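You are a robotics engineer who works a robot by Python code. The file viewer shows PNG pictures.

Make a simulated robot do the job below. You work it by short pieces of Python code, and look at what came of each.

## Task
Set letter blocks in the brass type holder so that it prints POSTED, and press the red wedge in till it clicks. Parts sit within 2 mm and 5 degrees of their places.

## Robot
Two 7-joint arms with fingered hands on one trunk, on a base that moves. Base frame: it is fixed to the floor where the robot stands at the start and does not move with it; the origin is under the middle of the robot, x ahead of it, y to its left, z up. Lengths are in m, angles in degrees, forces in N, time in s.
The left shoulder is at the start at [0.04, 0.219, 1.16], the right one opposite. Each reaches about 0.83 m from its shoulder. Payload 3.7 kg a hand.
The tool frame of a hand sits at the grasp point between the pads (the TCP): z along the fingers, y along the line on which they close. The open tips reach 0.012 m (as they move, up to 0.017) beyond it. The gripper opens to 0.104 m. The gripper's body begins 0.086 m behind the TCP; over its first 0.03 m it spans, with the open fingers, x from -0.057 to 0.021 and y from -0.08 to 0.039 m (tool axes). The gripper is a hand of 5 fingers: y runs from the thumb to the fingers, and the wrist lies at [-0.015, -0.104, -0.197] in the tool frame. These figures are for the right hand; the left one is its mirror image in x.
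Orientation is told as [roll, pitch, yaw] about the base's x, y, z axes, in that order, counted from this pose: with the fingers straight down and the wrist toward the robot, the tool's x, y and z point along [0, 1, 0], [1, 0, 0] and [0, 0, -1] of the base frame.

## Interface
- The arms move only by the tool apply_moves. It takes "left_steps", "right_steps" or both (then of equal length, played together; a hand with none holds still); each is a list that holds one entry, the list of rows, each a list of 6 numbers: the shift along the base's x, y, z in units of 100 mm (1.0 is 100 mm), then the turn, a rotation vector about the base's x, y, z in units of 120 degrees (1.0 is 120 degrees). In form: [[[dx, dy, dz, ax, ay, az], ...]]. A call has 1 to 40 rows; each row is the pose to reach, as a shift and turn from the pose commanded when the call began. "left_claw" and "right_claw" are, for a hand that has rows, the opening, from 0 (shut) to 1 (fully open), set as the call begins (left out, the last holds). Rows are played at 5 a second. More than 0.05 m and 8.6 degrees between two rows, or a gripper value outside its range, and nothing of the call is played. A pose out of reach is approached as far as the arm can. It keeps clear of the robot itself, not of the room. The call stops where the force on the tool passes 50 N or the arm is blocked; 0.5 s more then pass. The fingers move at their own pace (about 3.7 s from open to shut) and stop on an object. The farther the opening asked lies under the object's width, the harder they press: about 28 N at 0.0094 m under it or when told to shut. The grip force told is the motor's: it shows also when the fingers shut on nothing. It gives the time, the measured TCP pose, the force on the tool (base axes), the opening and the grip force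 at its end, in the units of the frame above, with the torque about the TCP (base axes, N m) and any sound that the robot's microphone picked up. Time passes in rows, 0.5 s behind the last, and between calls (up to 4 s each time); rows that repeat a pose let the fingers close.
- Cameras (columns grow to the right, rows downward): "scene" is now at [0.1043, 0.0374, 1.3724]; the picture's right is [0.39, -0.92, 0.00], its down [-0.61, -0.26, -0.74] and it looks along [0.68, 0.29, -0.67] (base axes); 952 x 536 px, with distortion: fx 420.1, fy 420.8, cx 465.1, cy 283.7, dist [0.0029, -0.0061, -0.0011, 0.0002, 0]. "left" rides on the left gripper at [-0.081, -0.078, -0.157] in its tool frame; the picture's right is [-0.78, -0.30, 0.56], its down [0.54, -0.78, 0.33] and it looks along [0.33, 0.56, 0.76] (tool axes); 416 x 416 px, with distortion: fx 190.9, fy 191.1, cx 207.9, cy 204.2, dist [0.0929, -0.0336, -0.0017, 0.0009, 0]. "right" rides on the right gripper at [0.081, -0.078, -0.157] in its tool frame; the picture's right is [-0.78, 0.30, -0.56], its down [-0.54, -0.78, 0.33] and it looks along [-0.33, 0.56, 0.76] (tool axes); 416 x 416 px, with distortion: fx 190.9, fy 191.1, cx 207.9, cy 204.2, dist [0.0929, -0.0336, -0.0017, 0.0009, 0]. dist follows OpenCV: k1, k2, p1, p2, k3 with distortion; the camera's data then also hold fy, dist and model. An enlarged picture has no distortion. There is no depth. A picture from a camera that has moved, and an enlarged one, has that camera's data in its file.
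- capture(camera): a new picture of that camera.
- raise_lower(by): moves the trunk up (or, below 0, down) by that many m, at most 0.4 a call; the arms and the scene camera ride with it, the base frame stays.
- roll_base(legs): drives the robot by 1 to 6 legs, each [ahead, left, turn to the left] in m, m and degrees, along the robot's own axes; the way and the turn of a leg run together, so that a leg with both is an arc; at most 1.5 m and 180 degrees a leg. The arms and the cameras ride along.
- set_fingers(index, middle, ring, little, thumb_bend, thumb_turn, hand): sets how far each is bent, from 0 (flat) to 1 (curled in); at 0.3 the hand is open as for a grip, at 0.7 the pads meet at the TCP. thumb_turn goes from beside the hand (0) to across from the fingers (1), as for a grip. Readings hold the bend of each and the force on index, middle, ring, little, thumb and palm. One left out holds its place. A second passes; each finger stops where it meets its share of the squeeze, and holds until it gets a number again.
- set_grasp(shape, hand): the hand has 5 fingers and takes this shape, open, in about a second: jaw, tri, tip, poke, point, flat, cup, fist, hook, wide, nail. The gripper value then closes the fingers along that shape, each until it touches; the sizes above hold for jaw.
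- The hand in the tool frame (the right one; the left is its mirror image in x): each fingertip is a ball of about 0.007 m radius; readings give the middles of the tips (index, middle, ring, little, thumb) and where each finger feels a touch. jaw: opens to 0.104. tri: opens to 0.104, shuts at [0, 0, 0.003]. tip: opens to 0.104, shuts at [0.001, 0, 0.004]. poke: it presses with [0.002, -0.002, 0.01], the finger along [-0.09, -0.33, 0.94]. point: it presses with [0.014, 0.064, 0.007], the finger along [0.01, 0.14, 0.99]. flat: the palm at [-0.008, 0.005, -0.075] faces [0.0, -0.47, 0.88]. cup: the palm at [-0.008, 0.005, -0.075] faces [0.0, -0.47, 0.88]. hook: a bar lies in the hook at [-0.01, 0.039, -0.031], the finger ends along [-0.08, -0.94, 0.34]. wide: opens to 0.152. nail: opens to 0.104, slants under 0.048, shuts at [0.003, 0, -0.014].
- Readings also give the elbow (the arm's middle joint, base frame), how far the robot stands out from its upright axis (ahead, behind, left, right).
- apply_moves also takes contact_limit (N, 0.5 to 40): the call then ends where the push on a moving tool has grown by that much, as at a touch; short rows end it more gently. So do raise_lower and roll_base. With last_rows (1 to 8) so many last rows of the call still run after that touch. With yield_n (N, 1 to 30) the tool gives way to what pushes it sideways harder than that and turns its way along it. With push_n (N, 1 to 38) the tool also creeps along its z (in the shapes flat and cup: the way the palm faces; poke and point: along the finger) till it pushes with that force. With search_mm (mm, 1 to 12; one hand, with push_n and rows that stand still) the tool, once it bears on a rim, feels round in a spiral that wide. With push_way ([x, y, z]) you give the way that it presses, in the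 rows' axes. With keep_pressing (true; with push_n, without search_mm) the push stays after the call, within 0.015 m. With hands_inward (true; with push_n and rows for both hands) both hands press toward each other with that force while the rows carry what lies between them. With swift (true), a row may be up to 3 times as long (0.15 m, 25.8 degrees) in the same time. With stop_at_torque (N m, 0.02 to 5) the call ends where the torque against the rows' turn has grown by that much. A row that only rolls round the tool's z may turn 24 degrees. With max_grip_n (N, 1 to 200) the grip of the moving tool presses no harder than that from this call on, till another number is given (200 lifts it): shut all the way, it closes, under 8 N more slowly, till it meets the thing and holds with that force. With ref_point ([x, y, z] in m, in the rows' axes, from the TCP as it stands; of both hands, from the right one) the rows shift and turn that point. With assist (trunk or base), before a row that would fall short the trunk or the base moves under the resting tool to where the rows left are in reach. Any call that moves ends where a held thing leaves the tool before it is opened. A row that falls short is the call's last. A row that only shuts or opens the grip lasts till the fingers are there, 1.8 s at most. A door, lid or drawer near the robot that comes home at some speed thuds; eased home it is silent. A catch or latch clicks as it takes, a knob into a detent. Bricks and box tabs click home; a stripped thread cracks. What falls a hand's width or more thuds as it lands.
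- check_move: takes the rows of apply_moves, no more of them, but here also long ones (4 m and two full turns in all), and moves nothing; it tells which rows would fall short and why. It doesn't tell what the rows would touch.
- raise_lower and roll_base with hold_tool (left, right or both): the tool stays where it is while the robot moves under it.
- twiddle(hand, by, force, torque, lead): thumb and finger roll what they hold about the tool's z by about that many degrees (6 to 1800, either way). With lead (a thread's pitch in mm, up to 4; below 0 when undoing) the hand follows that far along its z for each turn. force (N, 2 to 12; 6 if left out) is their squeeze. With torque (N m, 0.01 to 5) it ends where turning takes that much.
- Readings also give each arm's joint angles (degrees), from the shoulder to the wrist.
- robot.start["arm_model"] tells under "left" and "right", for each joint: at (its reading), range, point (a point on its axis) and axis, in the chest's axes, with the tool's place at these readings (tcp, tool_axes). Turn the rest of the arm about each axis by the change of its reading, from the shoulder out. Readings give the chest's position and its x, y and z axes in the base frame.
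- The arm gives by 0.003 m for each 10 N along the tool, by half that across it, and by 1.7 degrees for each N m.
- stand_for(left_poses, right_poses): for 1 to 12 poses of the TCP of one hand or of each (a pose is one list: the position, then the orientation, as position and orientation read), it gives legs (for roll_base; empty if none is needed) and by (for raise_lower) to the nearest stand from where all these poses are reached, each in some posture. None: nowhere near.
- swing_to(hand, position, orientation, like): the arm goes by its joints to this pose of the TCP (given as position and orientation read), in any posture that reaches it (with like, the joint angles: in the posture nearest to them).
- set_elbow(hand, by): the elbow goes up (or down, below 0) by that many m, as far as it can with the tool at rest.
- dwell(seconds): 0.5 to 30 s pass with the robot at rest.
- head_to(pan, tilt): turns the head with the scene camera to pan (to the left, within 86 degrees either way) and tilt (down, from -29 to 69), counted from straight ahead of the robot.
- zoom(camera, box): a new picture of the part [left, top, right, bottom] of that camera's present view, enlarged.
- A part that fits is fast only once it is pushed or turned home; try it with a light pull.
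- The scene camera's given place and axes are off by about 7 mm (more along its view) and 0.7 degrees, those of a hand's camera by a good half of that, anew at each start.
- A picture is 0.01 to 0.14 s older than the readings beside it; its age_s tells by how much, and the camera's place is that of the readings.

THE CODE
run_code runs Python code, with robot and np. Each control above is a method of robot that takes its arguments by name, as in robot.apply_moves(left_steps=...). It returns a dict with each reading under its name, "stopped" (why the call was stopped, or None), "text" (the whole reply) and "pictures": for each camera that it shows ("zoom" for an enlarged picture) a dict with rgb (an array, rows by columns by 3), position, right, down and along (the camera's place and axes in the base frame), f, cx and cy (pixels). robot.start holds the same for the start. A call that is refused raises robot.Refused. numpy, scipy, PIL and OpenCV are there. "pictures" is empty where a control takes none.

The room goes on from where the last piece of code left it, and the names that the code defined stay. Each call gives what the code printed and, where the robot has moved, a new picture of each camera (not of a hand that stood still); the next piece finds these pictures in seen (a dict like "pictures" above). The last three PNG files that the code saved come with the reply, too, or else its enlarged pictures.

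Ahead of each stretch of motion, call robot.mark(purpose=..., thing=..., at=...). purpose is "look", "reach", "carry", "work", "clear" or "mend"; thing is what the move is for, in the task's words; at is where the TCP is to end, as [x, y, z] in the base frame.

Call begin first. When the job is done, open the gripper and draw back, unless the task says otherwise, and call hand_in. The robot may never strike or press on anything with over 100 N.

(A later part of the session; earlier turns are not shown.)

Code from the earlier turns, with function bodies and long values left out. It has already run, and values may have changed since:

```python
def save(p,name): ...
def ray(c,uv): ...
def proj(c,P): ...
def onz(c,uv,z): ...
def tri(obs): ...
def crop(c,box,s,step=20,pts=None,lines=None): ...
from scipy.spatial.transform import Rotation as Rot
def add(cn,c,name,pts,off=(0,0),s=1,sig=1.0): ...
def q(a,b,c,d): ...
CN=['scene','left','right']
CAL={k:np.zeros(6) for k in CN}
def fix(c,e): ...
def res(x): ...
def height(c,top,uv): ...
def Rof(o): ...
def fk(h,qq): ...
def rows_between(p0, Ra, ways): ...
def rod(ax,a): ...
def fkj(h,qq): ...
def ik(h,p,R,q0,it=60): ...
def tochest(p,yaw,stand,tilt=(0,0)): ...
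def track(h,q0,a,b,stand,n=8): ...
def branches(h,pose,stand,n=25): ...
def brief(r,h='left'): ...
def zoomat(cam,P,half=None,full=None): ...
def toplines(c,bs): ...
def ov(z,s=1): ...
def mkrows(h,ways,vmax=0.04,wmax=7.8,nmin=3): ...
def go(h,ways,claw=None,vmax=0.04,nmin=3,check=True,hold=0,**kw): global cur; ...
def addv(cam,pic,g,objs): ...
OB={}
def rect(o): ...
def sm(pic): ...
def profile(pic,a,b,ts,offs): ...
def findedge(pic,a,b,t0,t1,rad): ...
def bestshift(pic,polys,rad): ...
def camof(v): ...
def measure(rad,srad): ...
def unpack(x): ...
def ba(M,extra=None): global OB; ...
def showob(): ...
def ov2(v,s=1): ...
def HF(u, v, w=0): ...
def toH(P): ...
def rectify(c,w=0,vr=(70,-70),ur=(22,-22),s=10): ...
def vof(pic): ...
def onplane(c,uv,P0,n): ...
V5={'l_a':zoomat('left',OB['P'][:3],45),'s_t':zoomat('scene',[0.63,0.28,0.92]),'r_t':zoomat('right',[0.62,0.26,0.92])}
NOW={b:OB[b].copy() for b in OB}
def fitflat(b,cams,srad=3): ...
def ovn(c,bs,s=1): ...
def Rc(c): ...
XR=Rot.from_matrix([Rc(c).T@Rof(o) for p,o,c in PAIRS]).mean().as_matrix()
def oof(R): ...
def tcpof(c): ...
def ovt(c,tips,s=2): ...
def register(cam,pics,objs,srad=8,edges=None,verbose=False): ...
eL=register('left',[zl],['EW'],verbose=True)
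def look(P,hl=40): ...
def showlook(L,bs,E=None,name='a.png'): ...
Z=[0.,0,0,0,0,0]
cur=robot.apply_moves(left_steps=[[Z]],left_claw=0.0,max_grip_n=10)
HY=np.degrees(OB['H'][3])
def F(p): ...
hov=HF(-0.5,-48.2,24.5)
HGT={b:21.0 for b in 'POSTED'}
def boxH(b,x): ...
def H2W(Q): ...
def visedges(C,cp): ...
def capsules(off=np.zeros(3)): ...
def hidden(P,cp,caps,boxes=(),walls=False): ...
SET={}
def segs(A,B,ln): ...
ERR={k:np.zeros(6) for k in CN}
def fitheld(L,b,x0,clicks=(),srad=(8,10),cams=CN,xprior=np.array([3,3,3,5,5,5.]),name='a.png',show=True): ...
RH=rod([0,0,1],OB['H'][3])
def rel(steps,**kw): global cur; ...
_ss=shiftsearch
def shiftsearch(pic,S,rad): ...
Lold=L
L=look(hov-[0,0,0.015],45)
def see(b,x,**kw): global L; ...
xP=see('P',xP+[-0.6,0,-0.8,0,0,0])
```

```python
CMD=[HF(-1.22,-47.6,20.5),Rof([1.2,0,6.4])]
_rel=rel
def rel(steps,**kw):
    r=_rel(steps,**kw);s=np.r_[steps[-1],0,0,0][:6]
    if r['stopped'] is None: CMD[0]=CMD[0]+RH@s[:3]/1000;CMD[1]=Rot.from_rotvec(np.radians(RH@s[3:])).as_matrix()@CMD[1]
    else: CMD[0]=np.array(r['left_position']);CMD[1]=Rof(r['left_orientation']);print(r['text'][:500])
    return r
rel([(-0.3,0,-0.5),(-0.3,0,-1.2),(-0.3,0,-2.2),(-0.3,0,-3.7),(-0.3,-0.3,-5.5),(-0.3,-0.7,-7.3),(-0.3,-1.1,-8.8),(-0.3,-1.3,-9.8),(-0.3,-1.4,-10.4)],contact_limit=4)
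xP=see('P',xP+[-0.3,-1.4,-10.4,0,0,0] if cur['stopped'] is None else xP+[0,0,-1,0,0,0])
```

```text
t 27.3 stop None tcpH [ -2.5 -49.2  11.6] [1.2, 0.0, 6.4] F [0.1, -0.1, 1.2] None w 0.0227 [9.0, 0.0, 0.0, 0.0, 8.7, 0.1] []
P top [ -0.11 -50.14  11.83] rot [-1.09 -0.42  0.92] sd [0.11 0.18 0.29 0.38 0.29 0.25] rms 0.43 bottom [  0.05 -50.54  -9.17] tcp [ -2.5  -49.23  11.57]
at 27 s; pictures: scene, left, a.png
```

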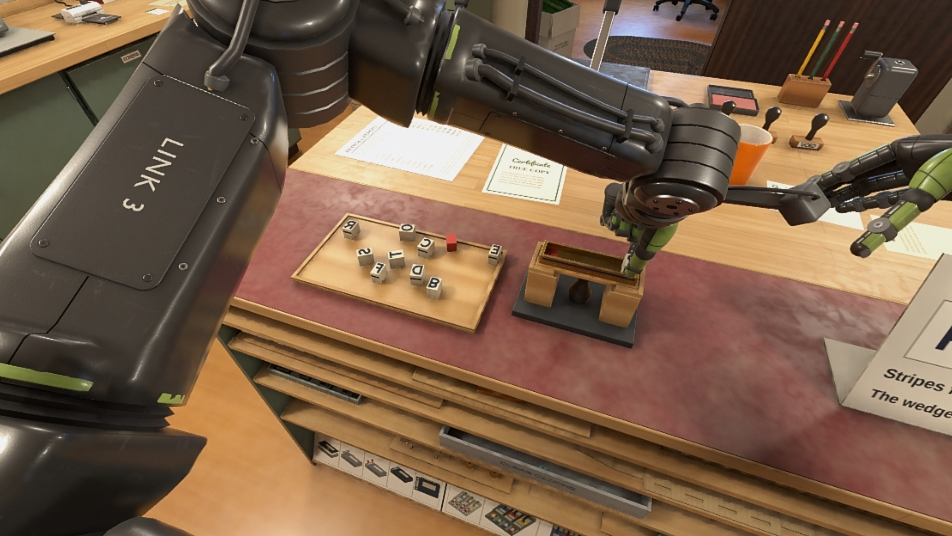

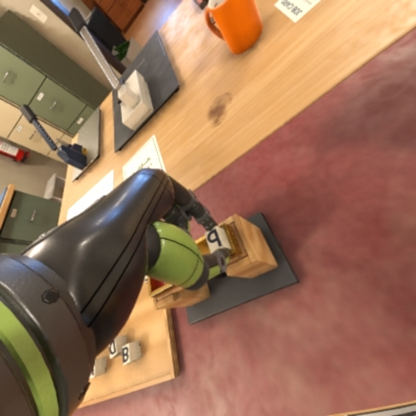

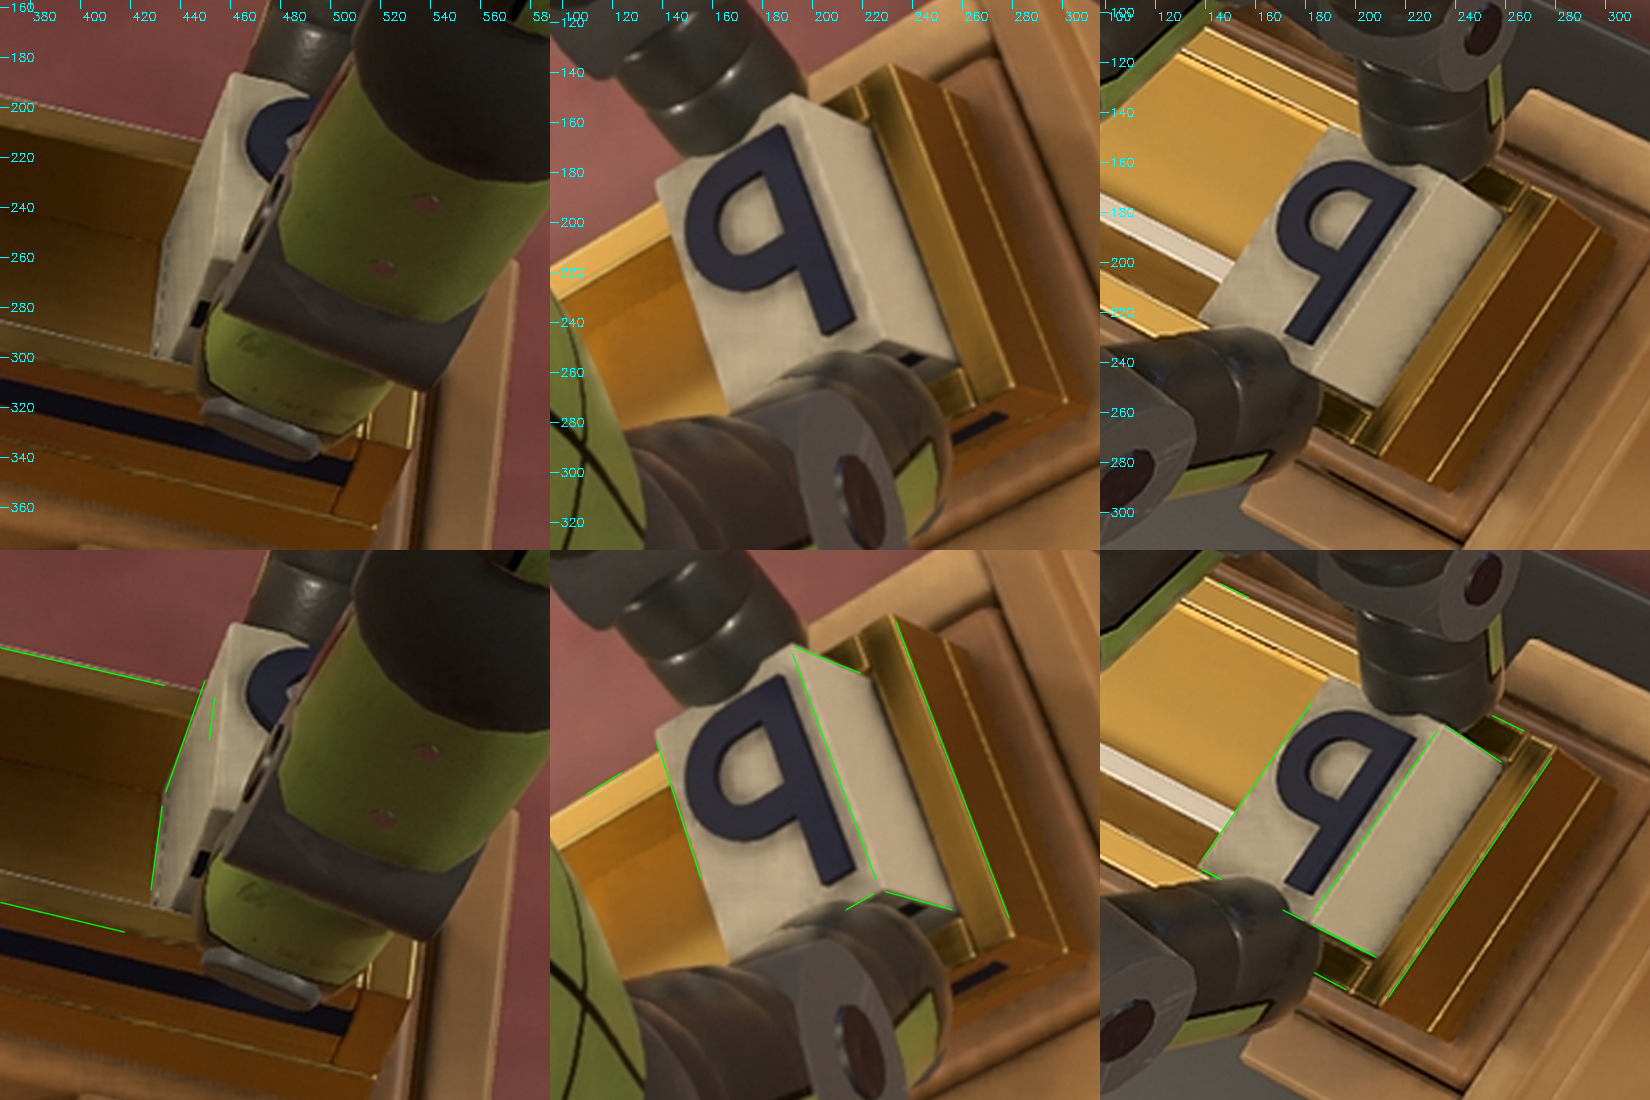

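```python
rel([(0,-0.6,0),(0,-1.0,-0.2)],contact_limit=3)
xP=see('P',xP+[0,-0.8,-0.2,1,0,0])
```

```text
t 27.9 stop None tcpH [ -2.5 -49.4  11.4] [1.2, -0.1, 6.4] F [0.7, 0.3, 2.0] None w 0.0227 [9.2, 0.0, 0.1, 0.0, 9.1, 0.0] []
P top [ -0.19 -50.11  11.66] rot [-1.04 -0.4   0.96] sd [0.13 0.2  0.31 0.3  0.41 0.27] rms 0.43 bottom [ -0.04 -50.49  -9.33] tcp [ -2.52 -49.43  11.37]
at 28 s; pictures: scene, a.png
```

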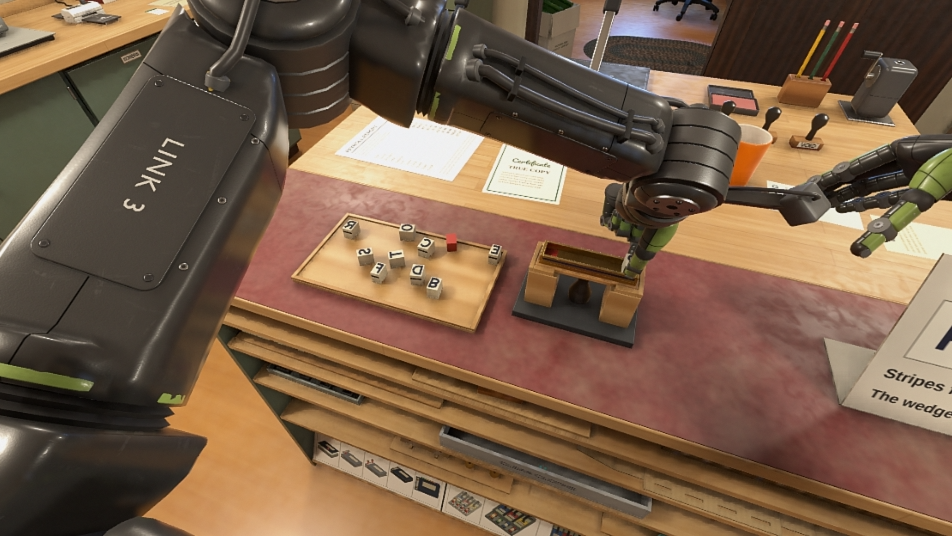

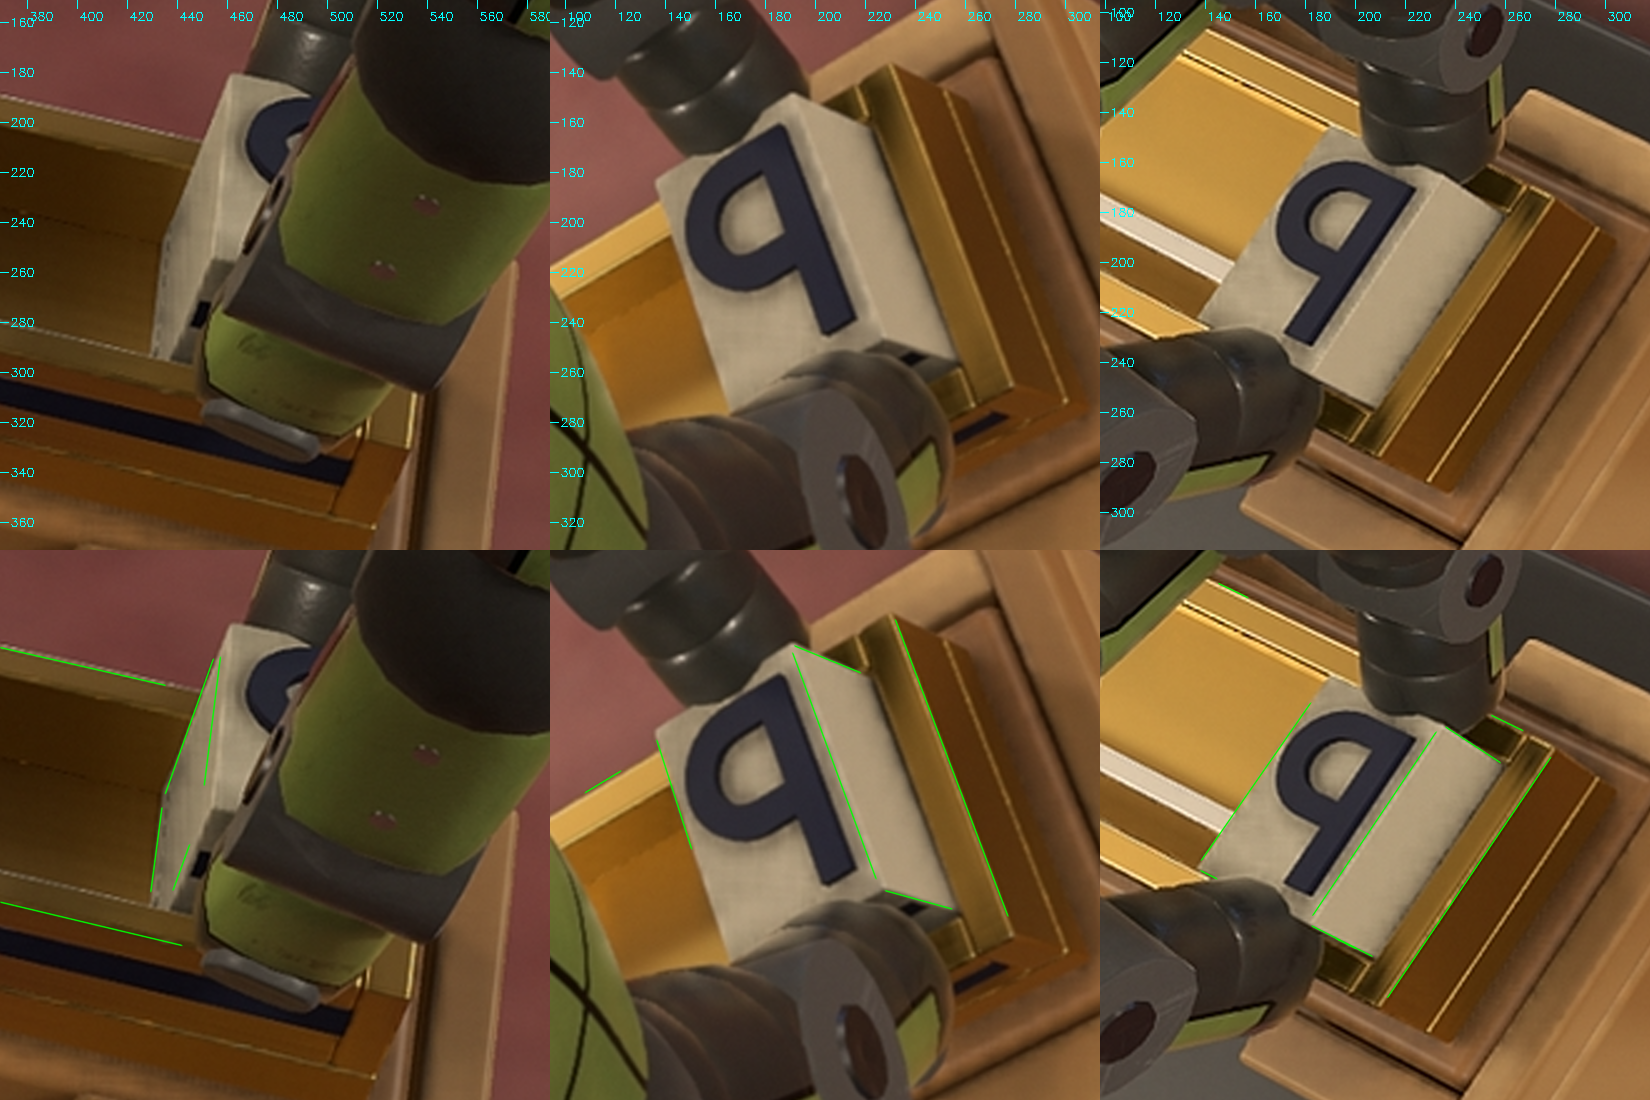

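```python
def gol(ways,claw=None,vmax=0.03,**kw):
    global cur
    keep=cur;cur=dict(cur);cur['left_position']=CMD[0];cur['left_orientation']=oof(CMD[1])
    try: r=go('left',ways,claw,vmax,**kw)
    except Exception: cur=keep;raise
    if r['stopped'] is None:
        CMD[0]=np.array(ways[-1][0],float);os_=[o for p,o in ways if o is not None]
        if os_: CMD[1]=Rof(os_[-1])
    else: CMD[0]=np.array(r['left_position']);CMD[1]=Rof(r['left_orientation'])
    print('t',r['clock'],'stop',r['stopped'],'err mm',((r['left_position']-CMD[0])*1000).round(1),r['left_orientation'],'F',r['left_contact_force'],'w',r['left_width'],r['left_finger forces'],r['left_joint angles'])
    return r
def release(b):
    robot.mark(purpose='clear',thing=NAME[b],at=F(CMD[0]+[0,0,0.022]))
    return rel([(0,0,0.2),(0,0,1.2),(0,0,5),(0,0,13),(0,0,22)],left_claw=0.33)
NAME={b:'letter block '+b for b in 'POSTED'};NAME['W']='red wedge'
def gpose(b): o=NOW[b];return np.array([o[0],o[1],o[2]+0.0001]),np.degrees(o[3])
def reach(b,up=0.024):
    g,y=gpose(b);robot.mark(purpose='reach',thing=NAME[b],at=F(g))
    p0=CMD[0];t=(0.17-p0[1])/(g[1]-p0[1]);mid=p0+t*(g-p0);mid[2]=1.022
    return gol([(mid,[0,0,HY+(y-HY)*min(t,0.6)]),(g+[0,0,up+0.028],[0,0,y]),(g+[0,0,up],None)])
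def checktray(b,rest):
    global L
    g,y=gpose(b);L=look(g+[0,0,0.008],45);res=[]
    for k in CN:
        try:
            o,e=fitflat(b,[fix(L[k],k)],14 if k=='left' else 4);print(k,((o-NOW[b])[:2]*1000).round(2),round(np.degrees(o[3]-NOW[b][3]),2),round(e,2))
        except Exception as ex: print(k,ex)
    showlook(L,rest)
SET['P']=xP
release('P');reach('O');checktray('O','OSTEDW')
zh=zoomat('scene',OB['H'][:3]);zr=zoomat('right',HF(0,0,8),42);save(np.hstack([zh['rgb'][60:476],zr['rgb']]),'b.png')
```

```text
t 29.9 stop None tcpH [ -1.7 -51.2  30.4] [1.2, 0.0, 6.4] F [0.1, 0.3, 0.1] None w 0.0365 [0.0, 0.0, 0.0, 0.0, 0.1, 0.0] []
t 34.3 stop None err mm [ 0.  -0.8  1.1] [0.1, -0.2, -71.1] F [-0.2, -0.5, -0.3] w 0.0365 [0.0, 0.1, 0.0, 0.1, 0.0, 0.0] [89.5, 46.8, -94.7, 54.2, 128.6, -73.6, -75.6]
scene [ 0.25 -0.4 ] -0.46 0.67
left [-0.06  1.24] -0.01 0.27
right [0.   2.74] -0.65 0.34
at 34 s; pictures: scene, left, a.png, b.png
```

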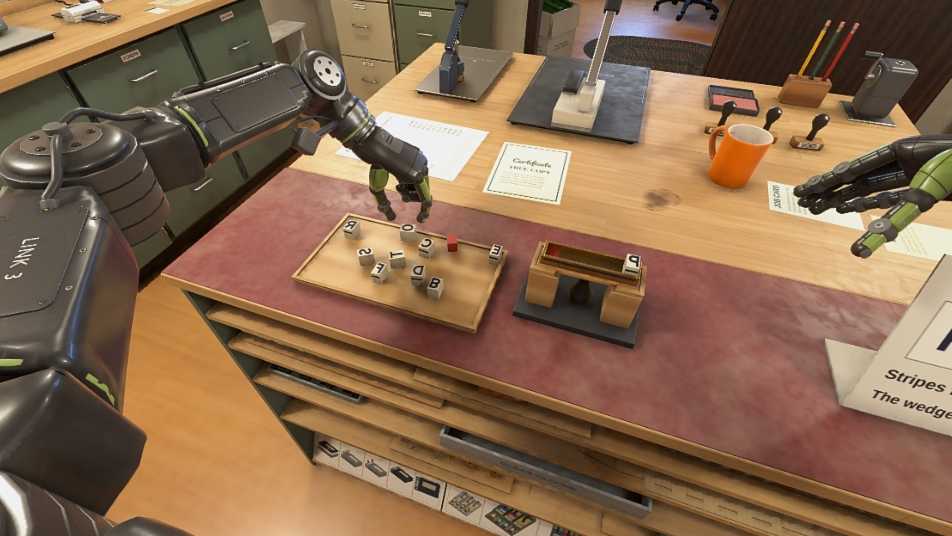

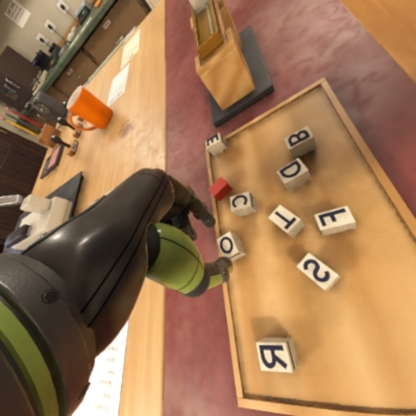

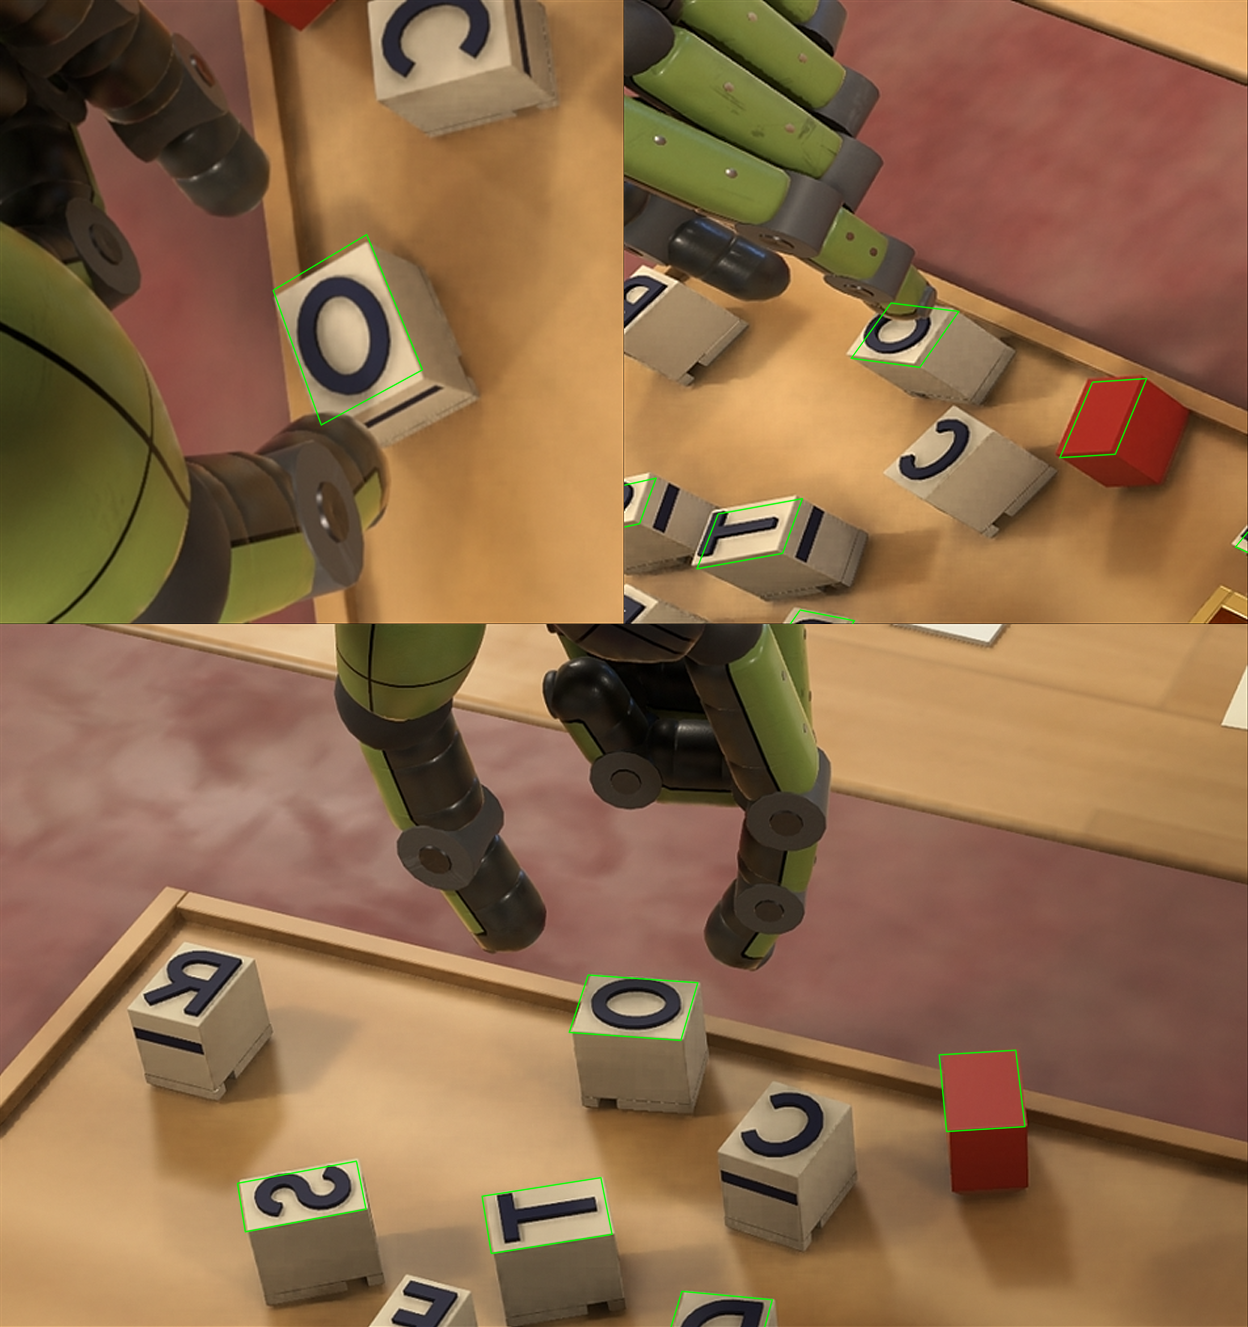

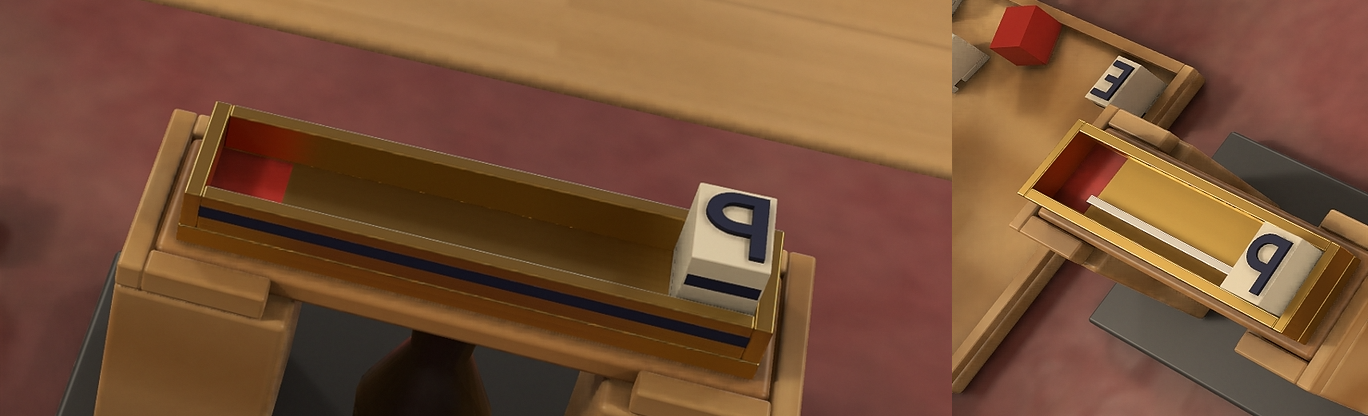

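```python
c5=fix(V5['l_a'],eL);XT=Rc(c5).T@(np.array([0.6188,0.2485,0.9405])+[.00055,.0002,.0001]-c5['position']);XRT=Rot.from_rotvec(CAL['left'][3:]).as_matrix().T@XR
def truetcp(b,others):
    pics=[L['left']];objs=[b];full=robot.capture(camera='left')['pictures']['left'];caps=capsules();c=fix(full,'left')
    for k in others:
        uv=proj(c,rect(NOW[k]))
        if uv.min()>5 and uv.max()<410 and not any(hidden(p,c['position'],caps) for p in rect(NOW[k])) and uv[:,0].min()>195:
            pics.append(zoomat('left',NOW[k][:3],full=full));objs.append(k)
    e=register('left',pics,objs,srad=14,verbose=True);c=fix(L['left'],e)
    p=c['position']+Rc(c)@XT;print(objs,'true-CMD mm',((p-CMD[0])*1000).round(2),'ori',oof(Rc(c)@XRT).round(2),oof(CMD[1]).round(2));return p-CMD[0]
off=truetcp('O','STEDW')
def fitset(bs):
    for b in bs:
        P=H2W(SET[b][:3]-[0,0,8])[0];LL={'scene':zoomat('scene',P),'right':zoomat('right',P)}
        SET[b]=fitheld(LL,b,np.r_[SET[b][:3],0,0,0],srad=(12,4),cams=['scene','right'],xprior=np.array([3,3,3,1,1,3.]))
fitset('P')
```

```text
left reg [-0.0955 -0.8549  1.4958] [ 0.0235  0.0268 -0.0149] 75 0.4526395994490298
['O', 'S', 'T', 'E', 'D', 'W'] true-CMD mm [-0.33 -0.19  1.13] ori [  0.02  -0.32 -71.14] [  0.     0.   -70.97]
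P top [ -0.21 -50.98  12.45] rot [ 0.14 -0.26  1.1 ] sd [0.06 0.06 0.07 0.17 0.18 0.15] rms 0.31 bottom [ -0.12 -50.92  -8.55] tcp [ 46.26 295.35 -42.93]
at 34 s; pictures: a.png
```

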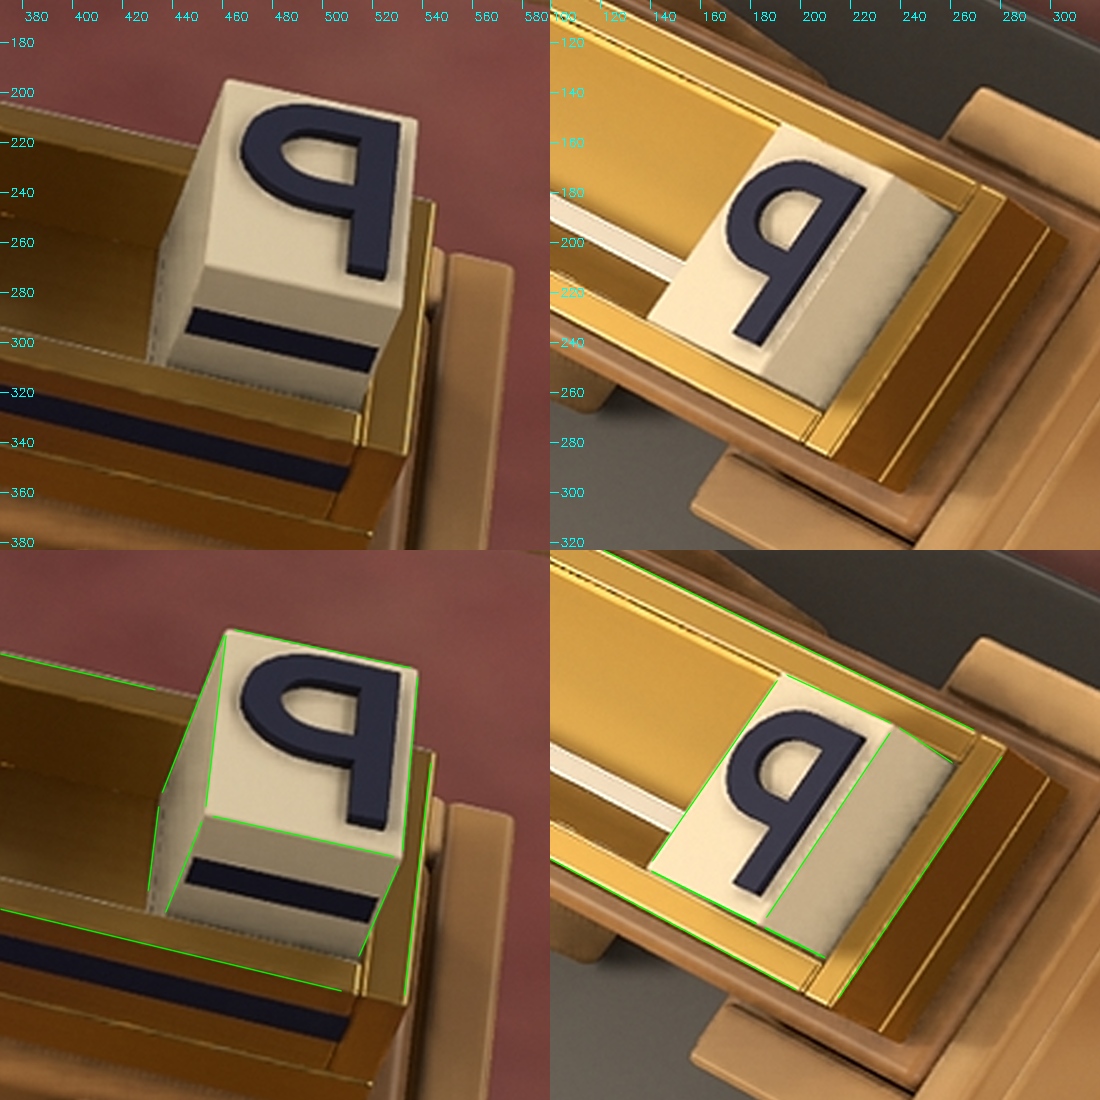

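```python
for b in 'POSTED': HGT[b]=21.2
def grab(b,off,dz=-0.0005):
    global cur,L
    g,y=gpose(b);t=g-off*[1,1,0.8]+[0,0,dz]
    r=gol([(t,None)],vmax=0.008)
    if r['stopped'] or np.linalg.norm(r['left_contact_force'])>3 or max(r['left_finger forces'])>0.6: print('touch');return
    zs=zoomat('left',g,45)
    o,e=fitflat(b,[fix(zs,'left')],14);d=(o-NOW[b])[:2]*1000;print('pre',d,e)
    if np.linalg.norm(d)>3.5 or e>1.0: print('moved?');save(ovn(fix(zs,'left'),b,2),'a.png');return
    cur=robot.apply_moves(left_steps=[[Z]],left_claw=0.0,max_grip_n=10)
    print(cur['clock'],cur['stopped'],cur['left_width'],cur['left_finger forces'],cur.get('left_touch'),cur['left_contact_force'])
    L=look(g);showlook(L,b)
grab('O',off)
```

```text
t 35.8 stop None err mm [ 0.4  0.8 -0.6] [0.1, -0.3, -71.1] F [0.2, -0.1, -0.7] w 0.0365 [0.1, 0.1, 0.0, 0.0, 0.0, 0.0] [86.2, 46.3, -93.9, 53.1, 128.4, -72.0, -77.6]
pre [0.088  1.4914] 0.505844147727418
37.5 None 0.0218 [8.8, 0.0, 0.0, 0.1, 8.8, 0.0] [[0.0004, 0.0119, 0.0036], None, None, None, [-0.0004, -0.0119, 0.0022]] [-0.2, -0.4, -0.5]
at 38 s; pictures: scene, left, a.png
```

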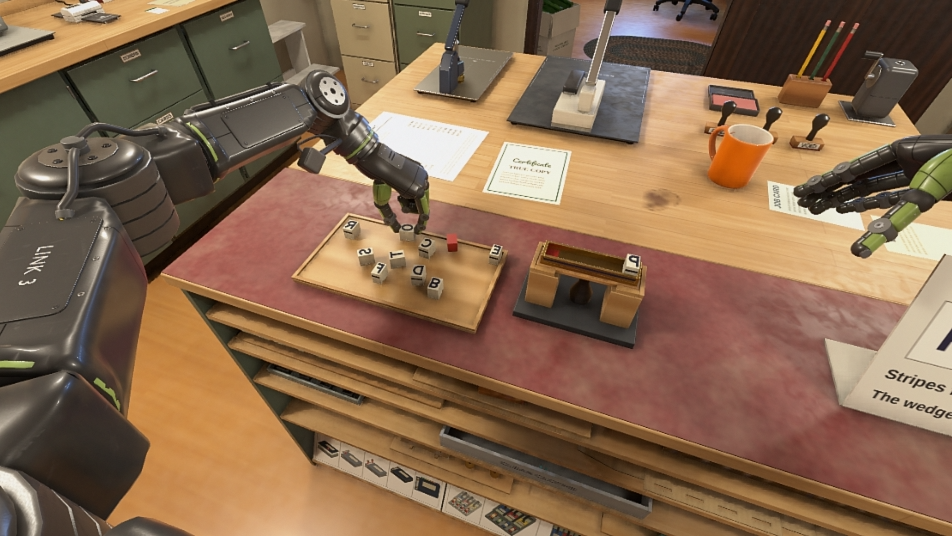

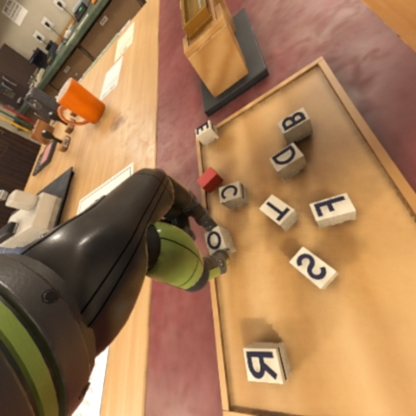

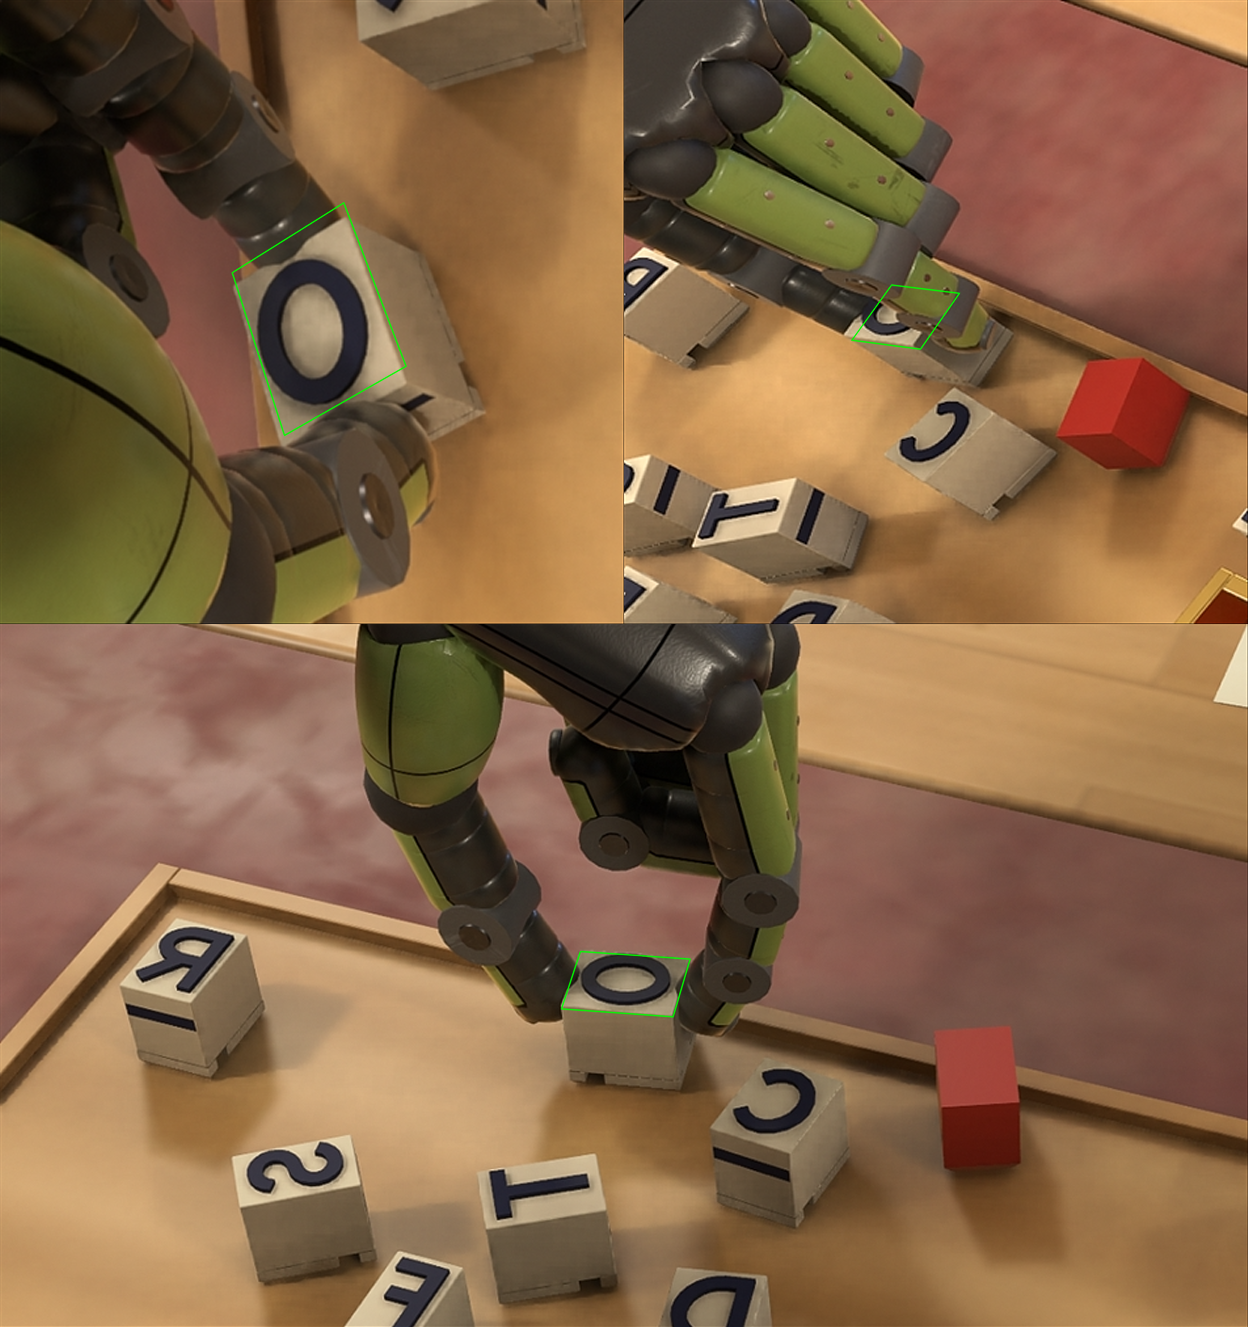

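```python
TV=dict(P=-51.0,O=-33.3,S=-16.1,T=0.1,E=16.3,D=33.0,W=50.7)
def capsules(off=np.zeros(3)):
    p=CMD[0]+[0.0005,-0.0005,0.001];R=CMD[1];t=np.array(cur['left_fingertips']);i,th=t[0]+[0,.002,0],t[4]-[0,.002,0]
    Cs=[(i,i+[0,.006,-.016],.0072),(i+[0,.006,-.016],i+[0,.015,-.04],.0095),(i+[0,.015,-.04],[0,.02,-.09],.012),
        (th,th+[0,-.007,-.016],.008),(th+[0,-.007,-.016],th+[0,-.016,-.045],.0105),(th+[0,-.016,-.055],[0,-.035,-.1],.020),
        ([.012,.012,-.038],[.04,.008,-.052],.011),([.012,.03,-.045],[.04,.025,-.06],.011),([.01,-.003,-.055],[.04,-.005,-.07],.009),([.015,-.02,-.11],[.015,-.1,-.19],.04)]
    return [(p+R@np.array(a),p+R@np.array(b),r) for a,b,r in Cs]
def carry(b,dv=2.5,bo=(0.7,-0.8,1.2),wtop=23.8,ori=(0,0,0)):
    hov=HF(-bo[0],TV[b]+dv-bo[1],wtop-bo[2]);g=CMD[0].copy();y=oof(CMD[1])[2]
    robot.mark(purpose='carry',thing=NAME[b],at=F(HF(0,TV[b],12)))
    t=(g[1]-0.178)/(g[1]-hov[1]);mid=g+t*(hov-g);mid[2]=1.022;oe=[ori[0],ori[1],HY+ori[2]]
    r=gol([(g+[0,0,0.038],None),(mid,[0,0,y+(HY-y)*min(t,0.65)]),(hov+RH@[0,0.008,0.02],oe),(hov+[0,0,0.008],None),(hov,None)],vmax=0.025)
    return see(b,[0,TV[b]+dv,wtop,0,0,0],srad=(20,10))
xO=carry('O')
```

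```text
t 42.5 stop None err mm [-0.2  0.2 -0.2] [-0.1, 0.0, 5.0] F [0.1, -0.5, 0.6] w 0.0218 [8.9, 0.1, 0.1, 0.0, 8.9, 0.1] [114.8, 12.3, -113.4, 95.0, 74.4, -65.7, 88.6]
O top [ -0.51 -32.37  25.1 ] rot [0.57 1.59 0.39] sd [0.07 0.06 0.1  0.19 0.21 0.15] rms 0.5 bottom [ -1.1  -32.16   3.91] tcp [ -0.92 -29.8   22.37]
at 43 s; pictures: scene, left, a.png
```

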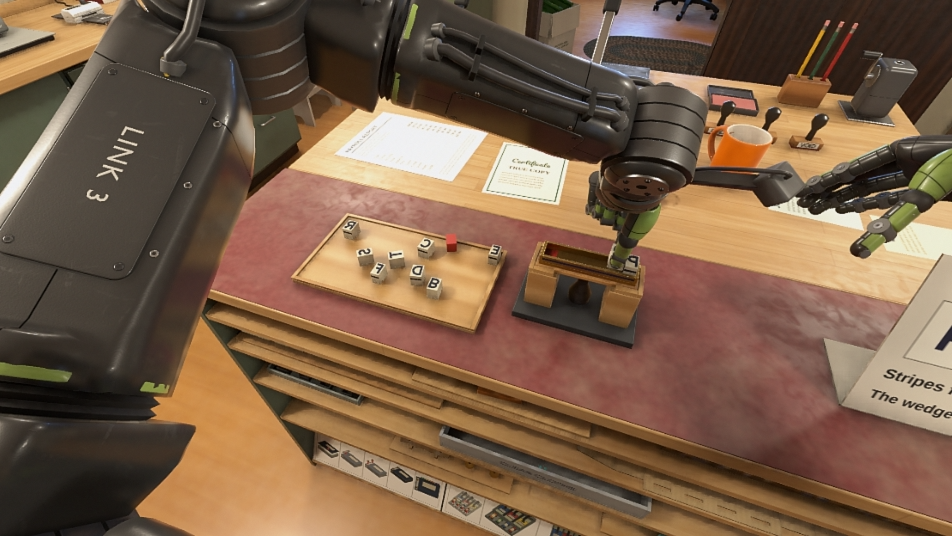

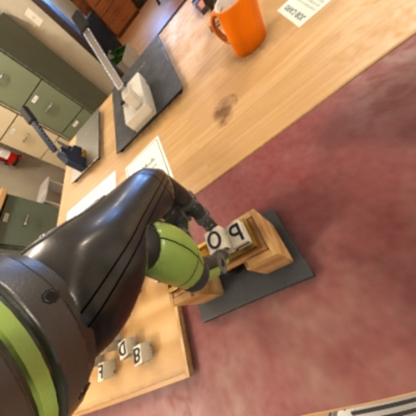

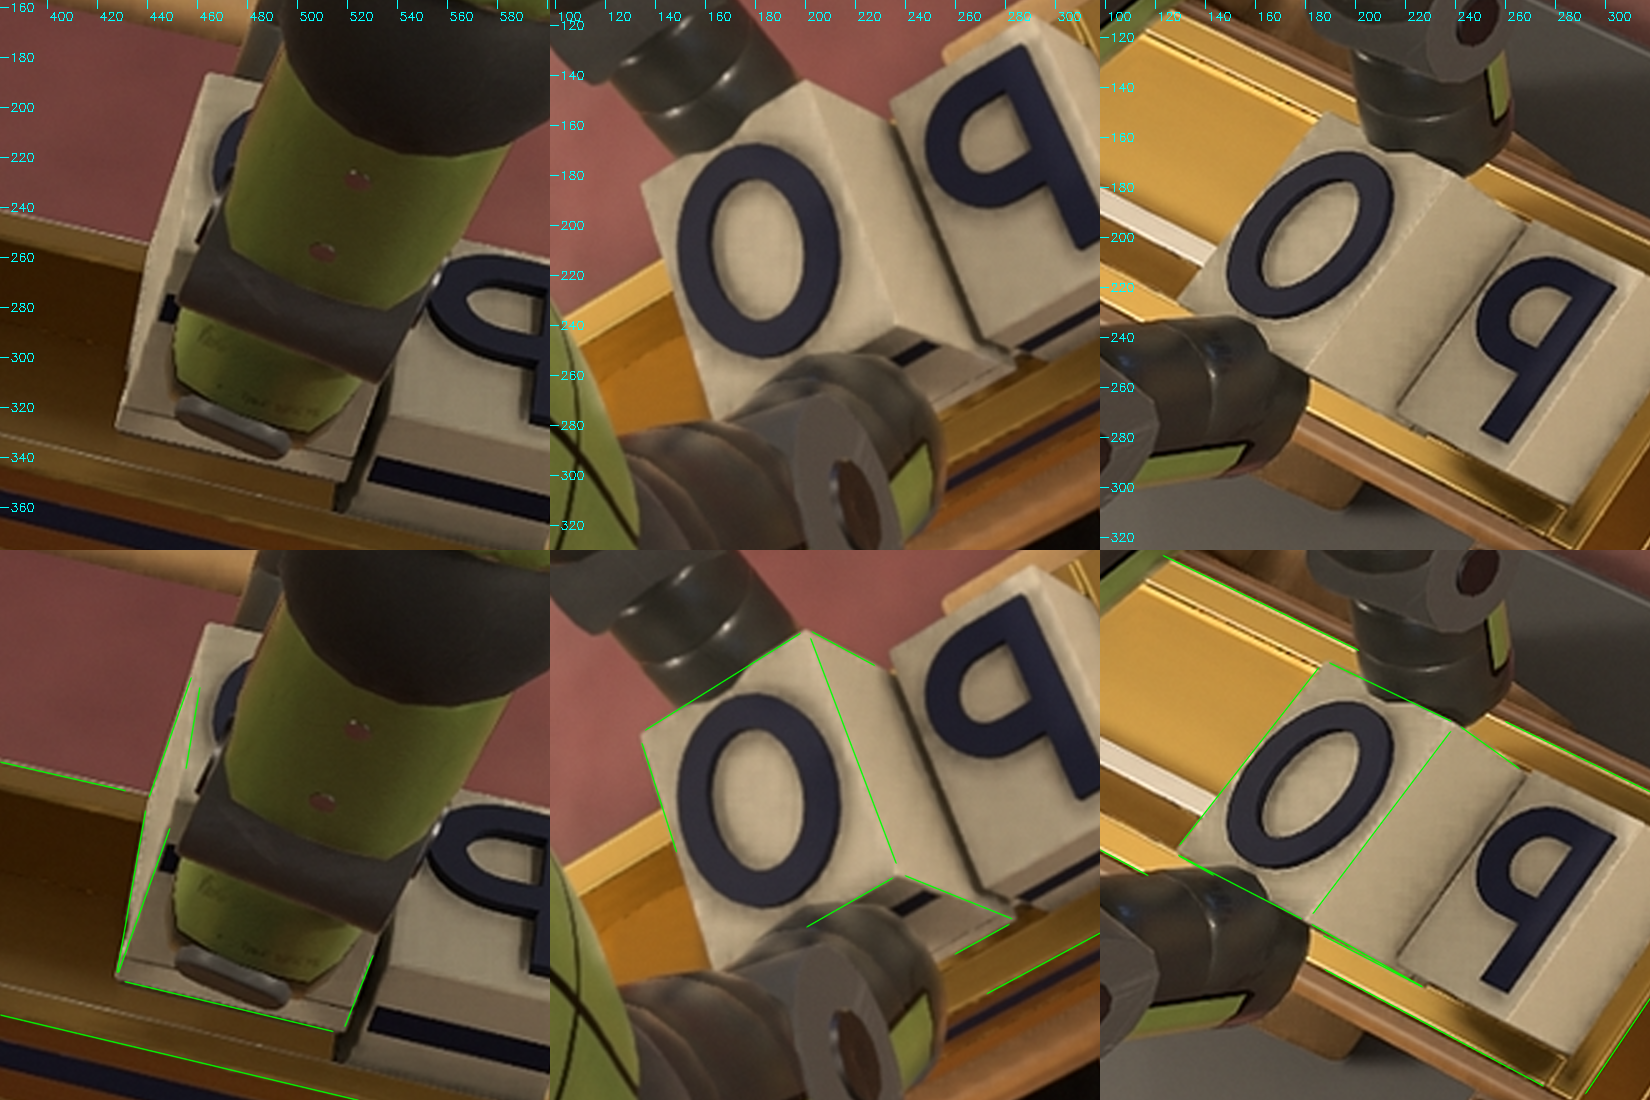

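```python
def align(b,x,dv=1.3,wb=1.2,du=0):
    d=np.r_[-x[0]+du,TV[b]+dv-x[1],(21.2 if b!='W' else 19.4)+wb-x[2],-x[3],-x[4],-x[5]]
    rel([d*[.6,.6,.35,.6,.6,.6],d*[1,1,.7,1,1,1],d])
    return see(b,x+d)
xO=align('O',xO)
```

```text
t 43.4 stop None tcpH [ -0.8 -30.   21. ] [-0.3, -1.5, 5.0] F [-0.8, -0.5, -0.5] None w 0.0218 [8.9, 0.1, 0.1, 0.0, 9.0, 0.1] []
O top [  0.41 -31.9   22.13] rot [ 0.08 -0.25  0.37] sd [0.07 0.07 0.15 0.22 0.29 0.16] rms 0.46 bottom [  0.5  -31.87   0.93] tcp [ -0.84 -30.    20.97]
at 43 s; pictures: scene, a.png
```

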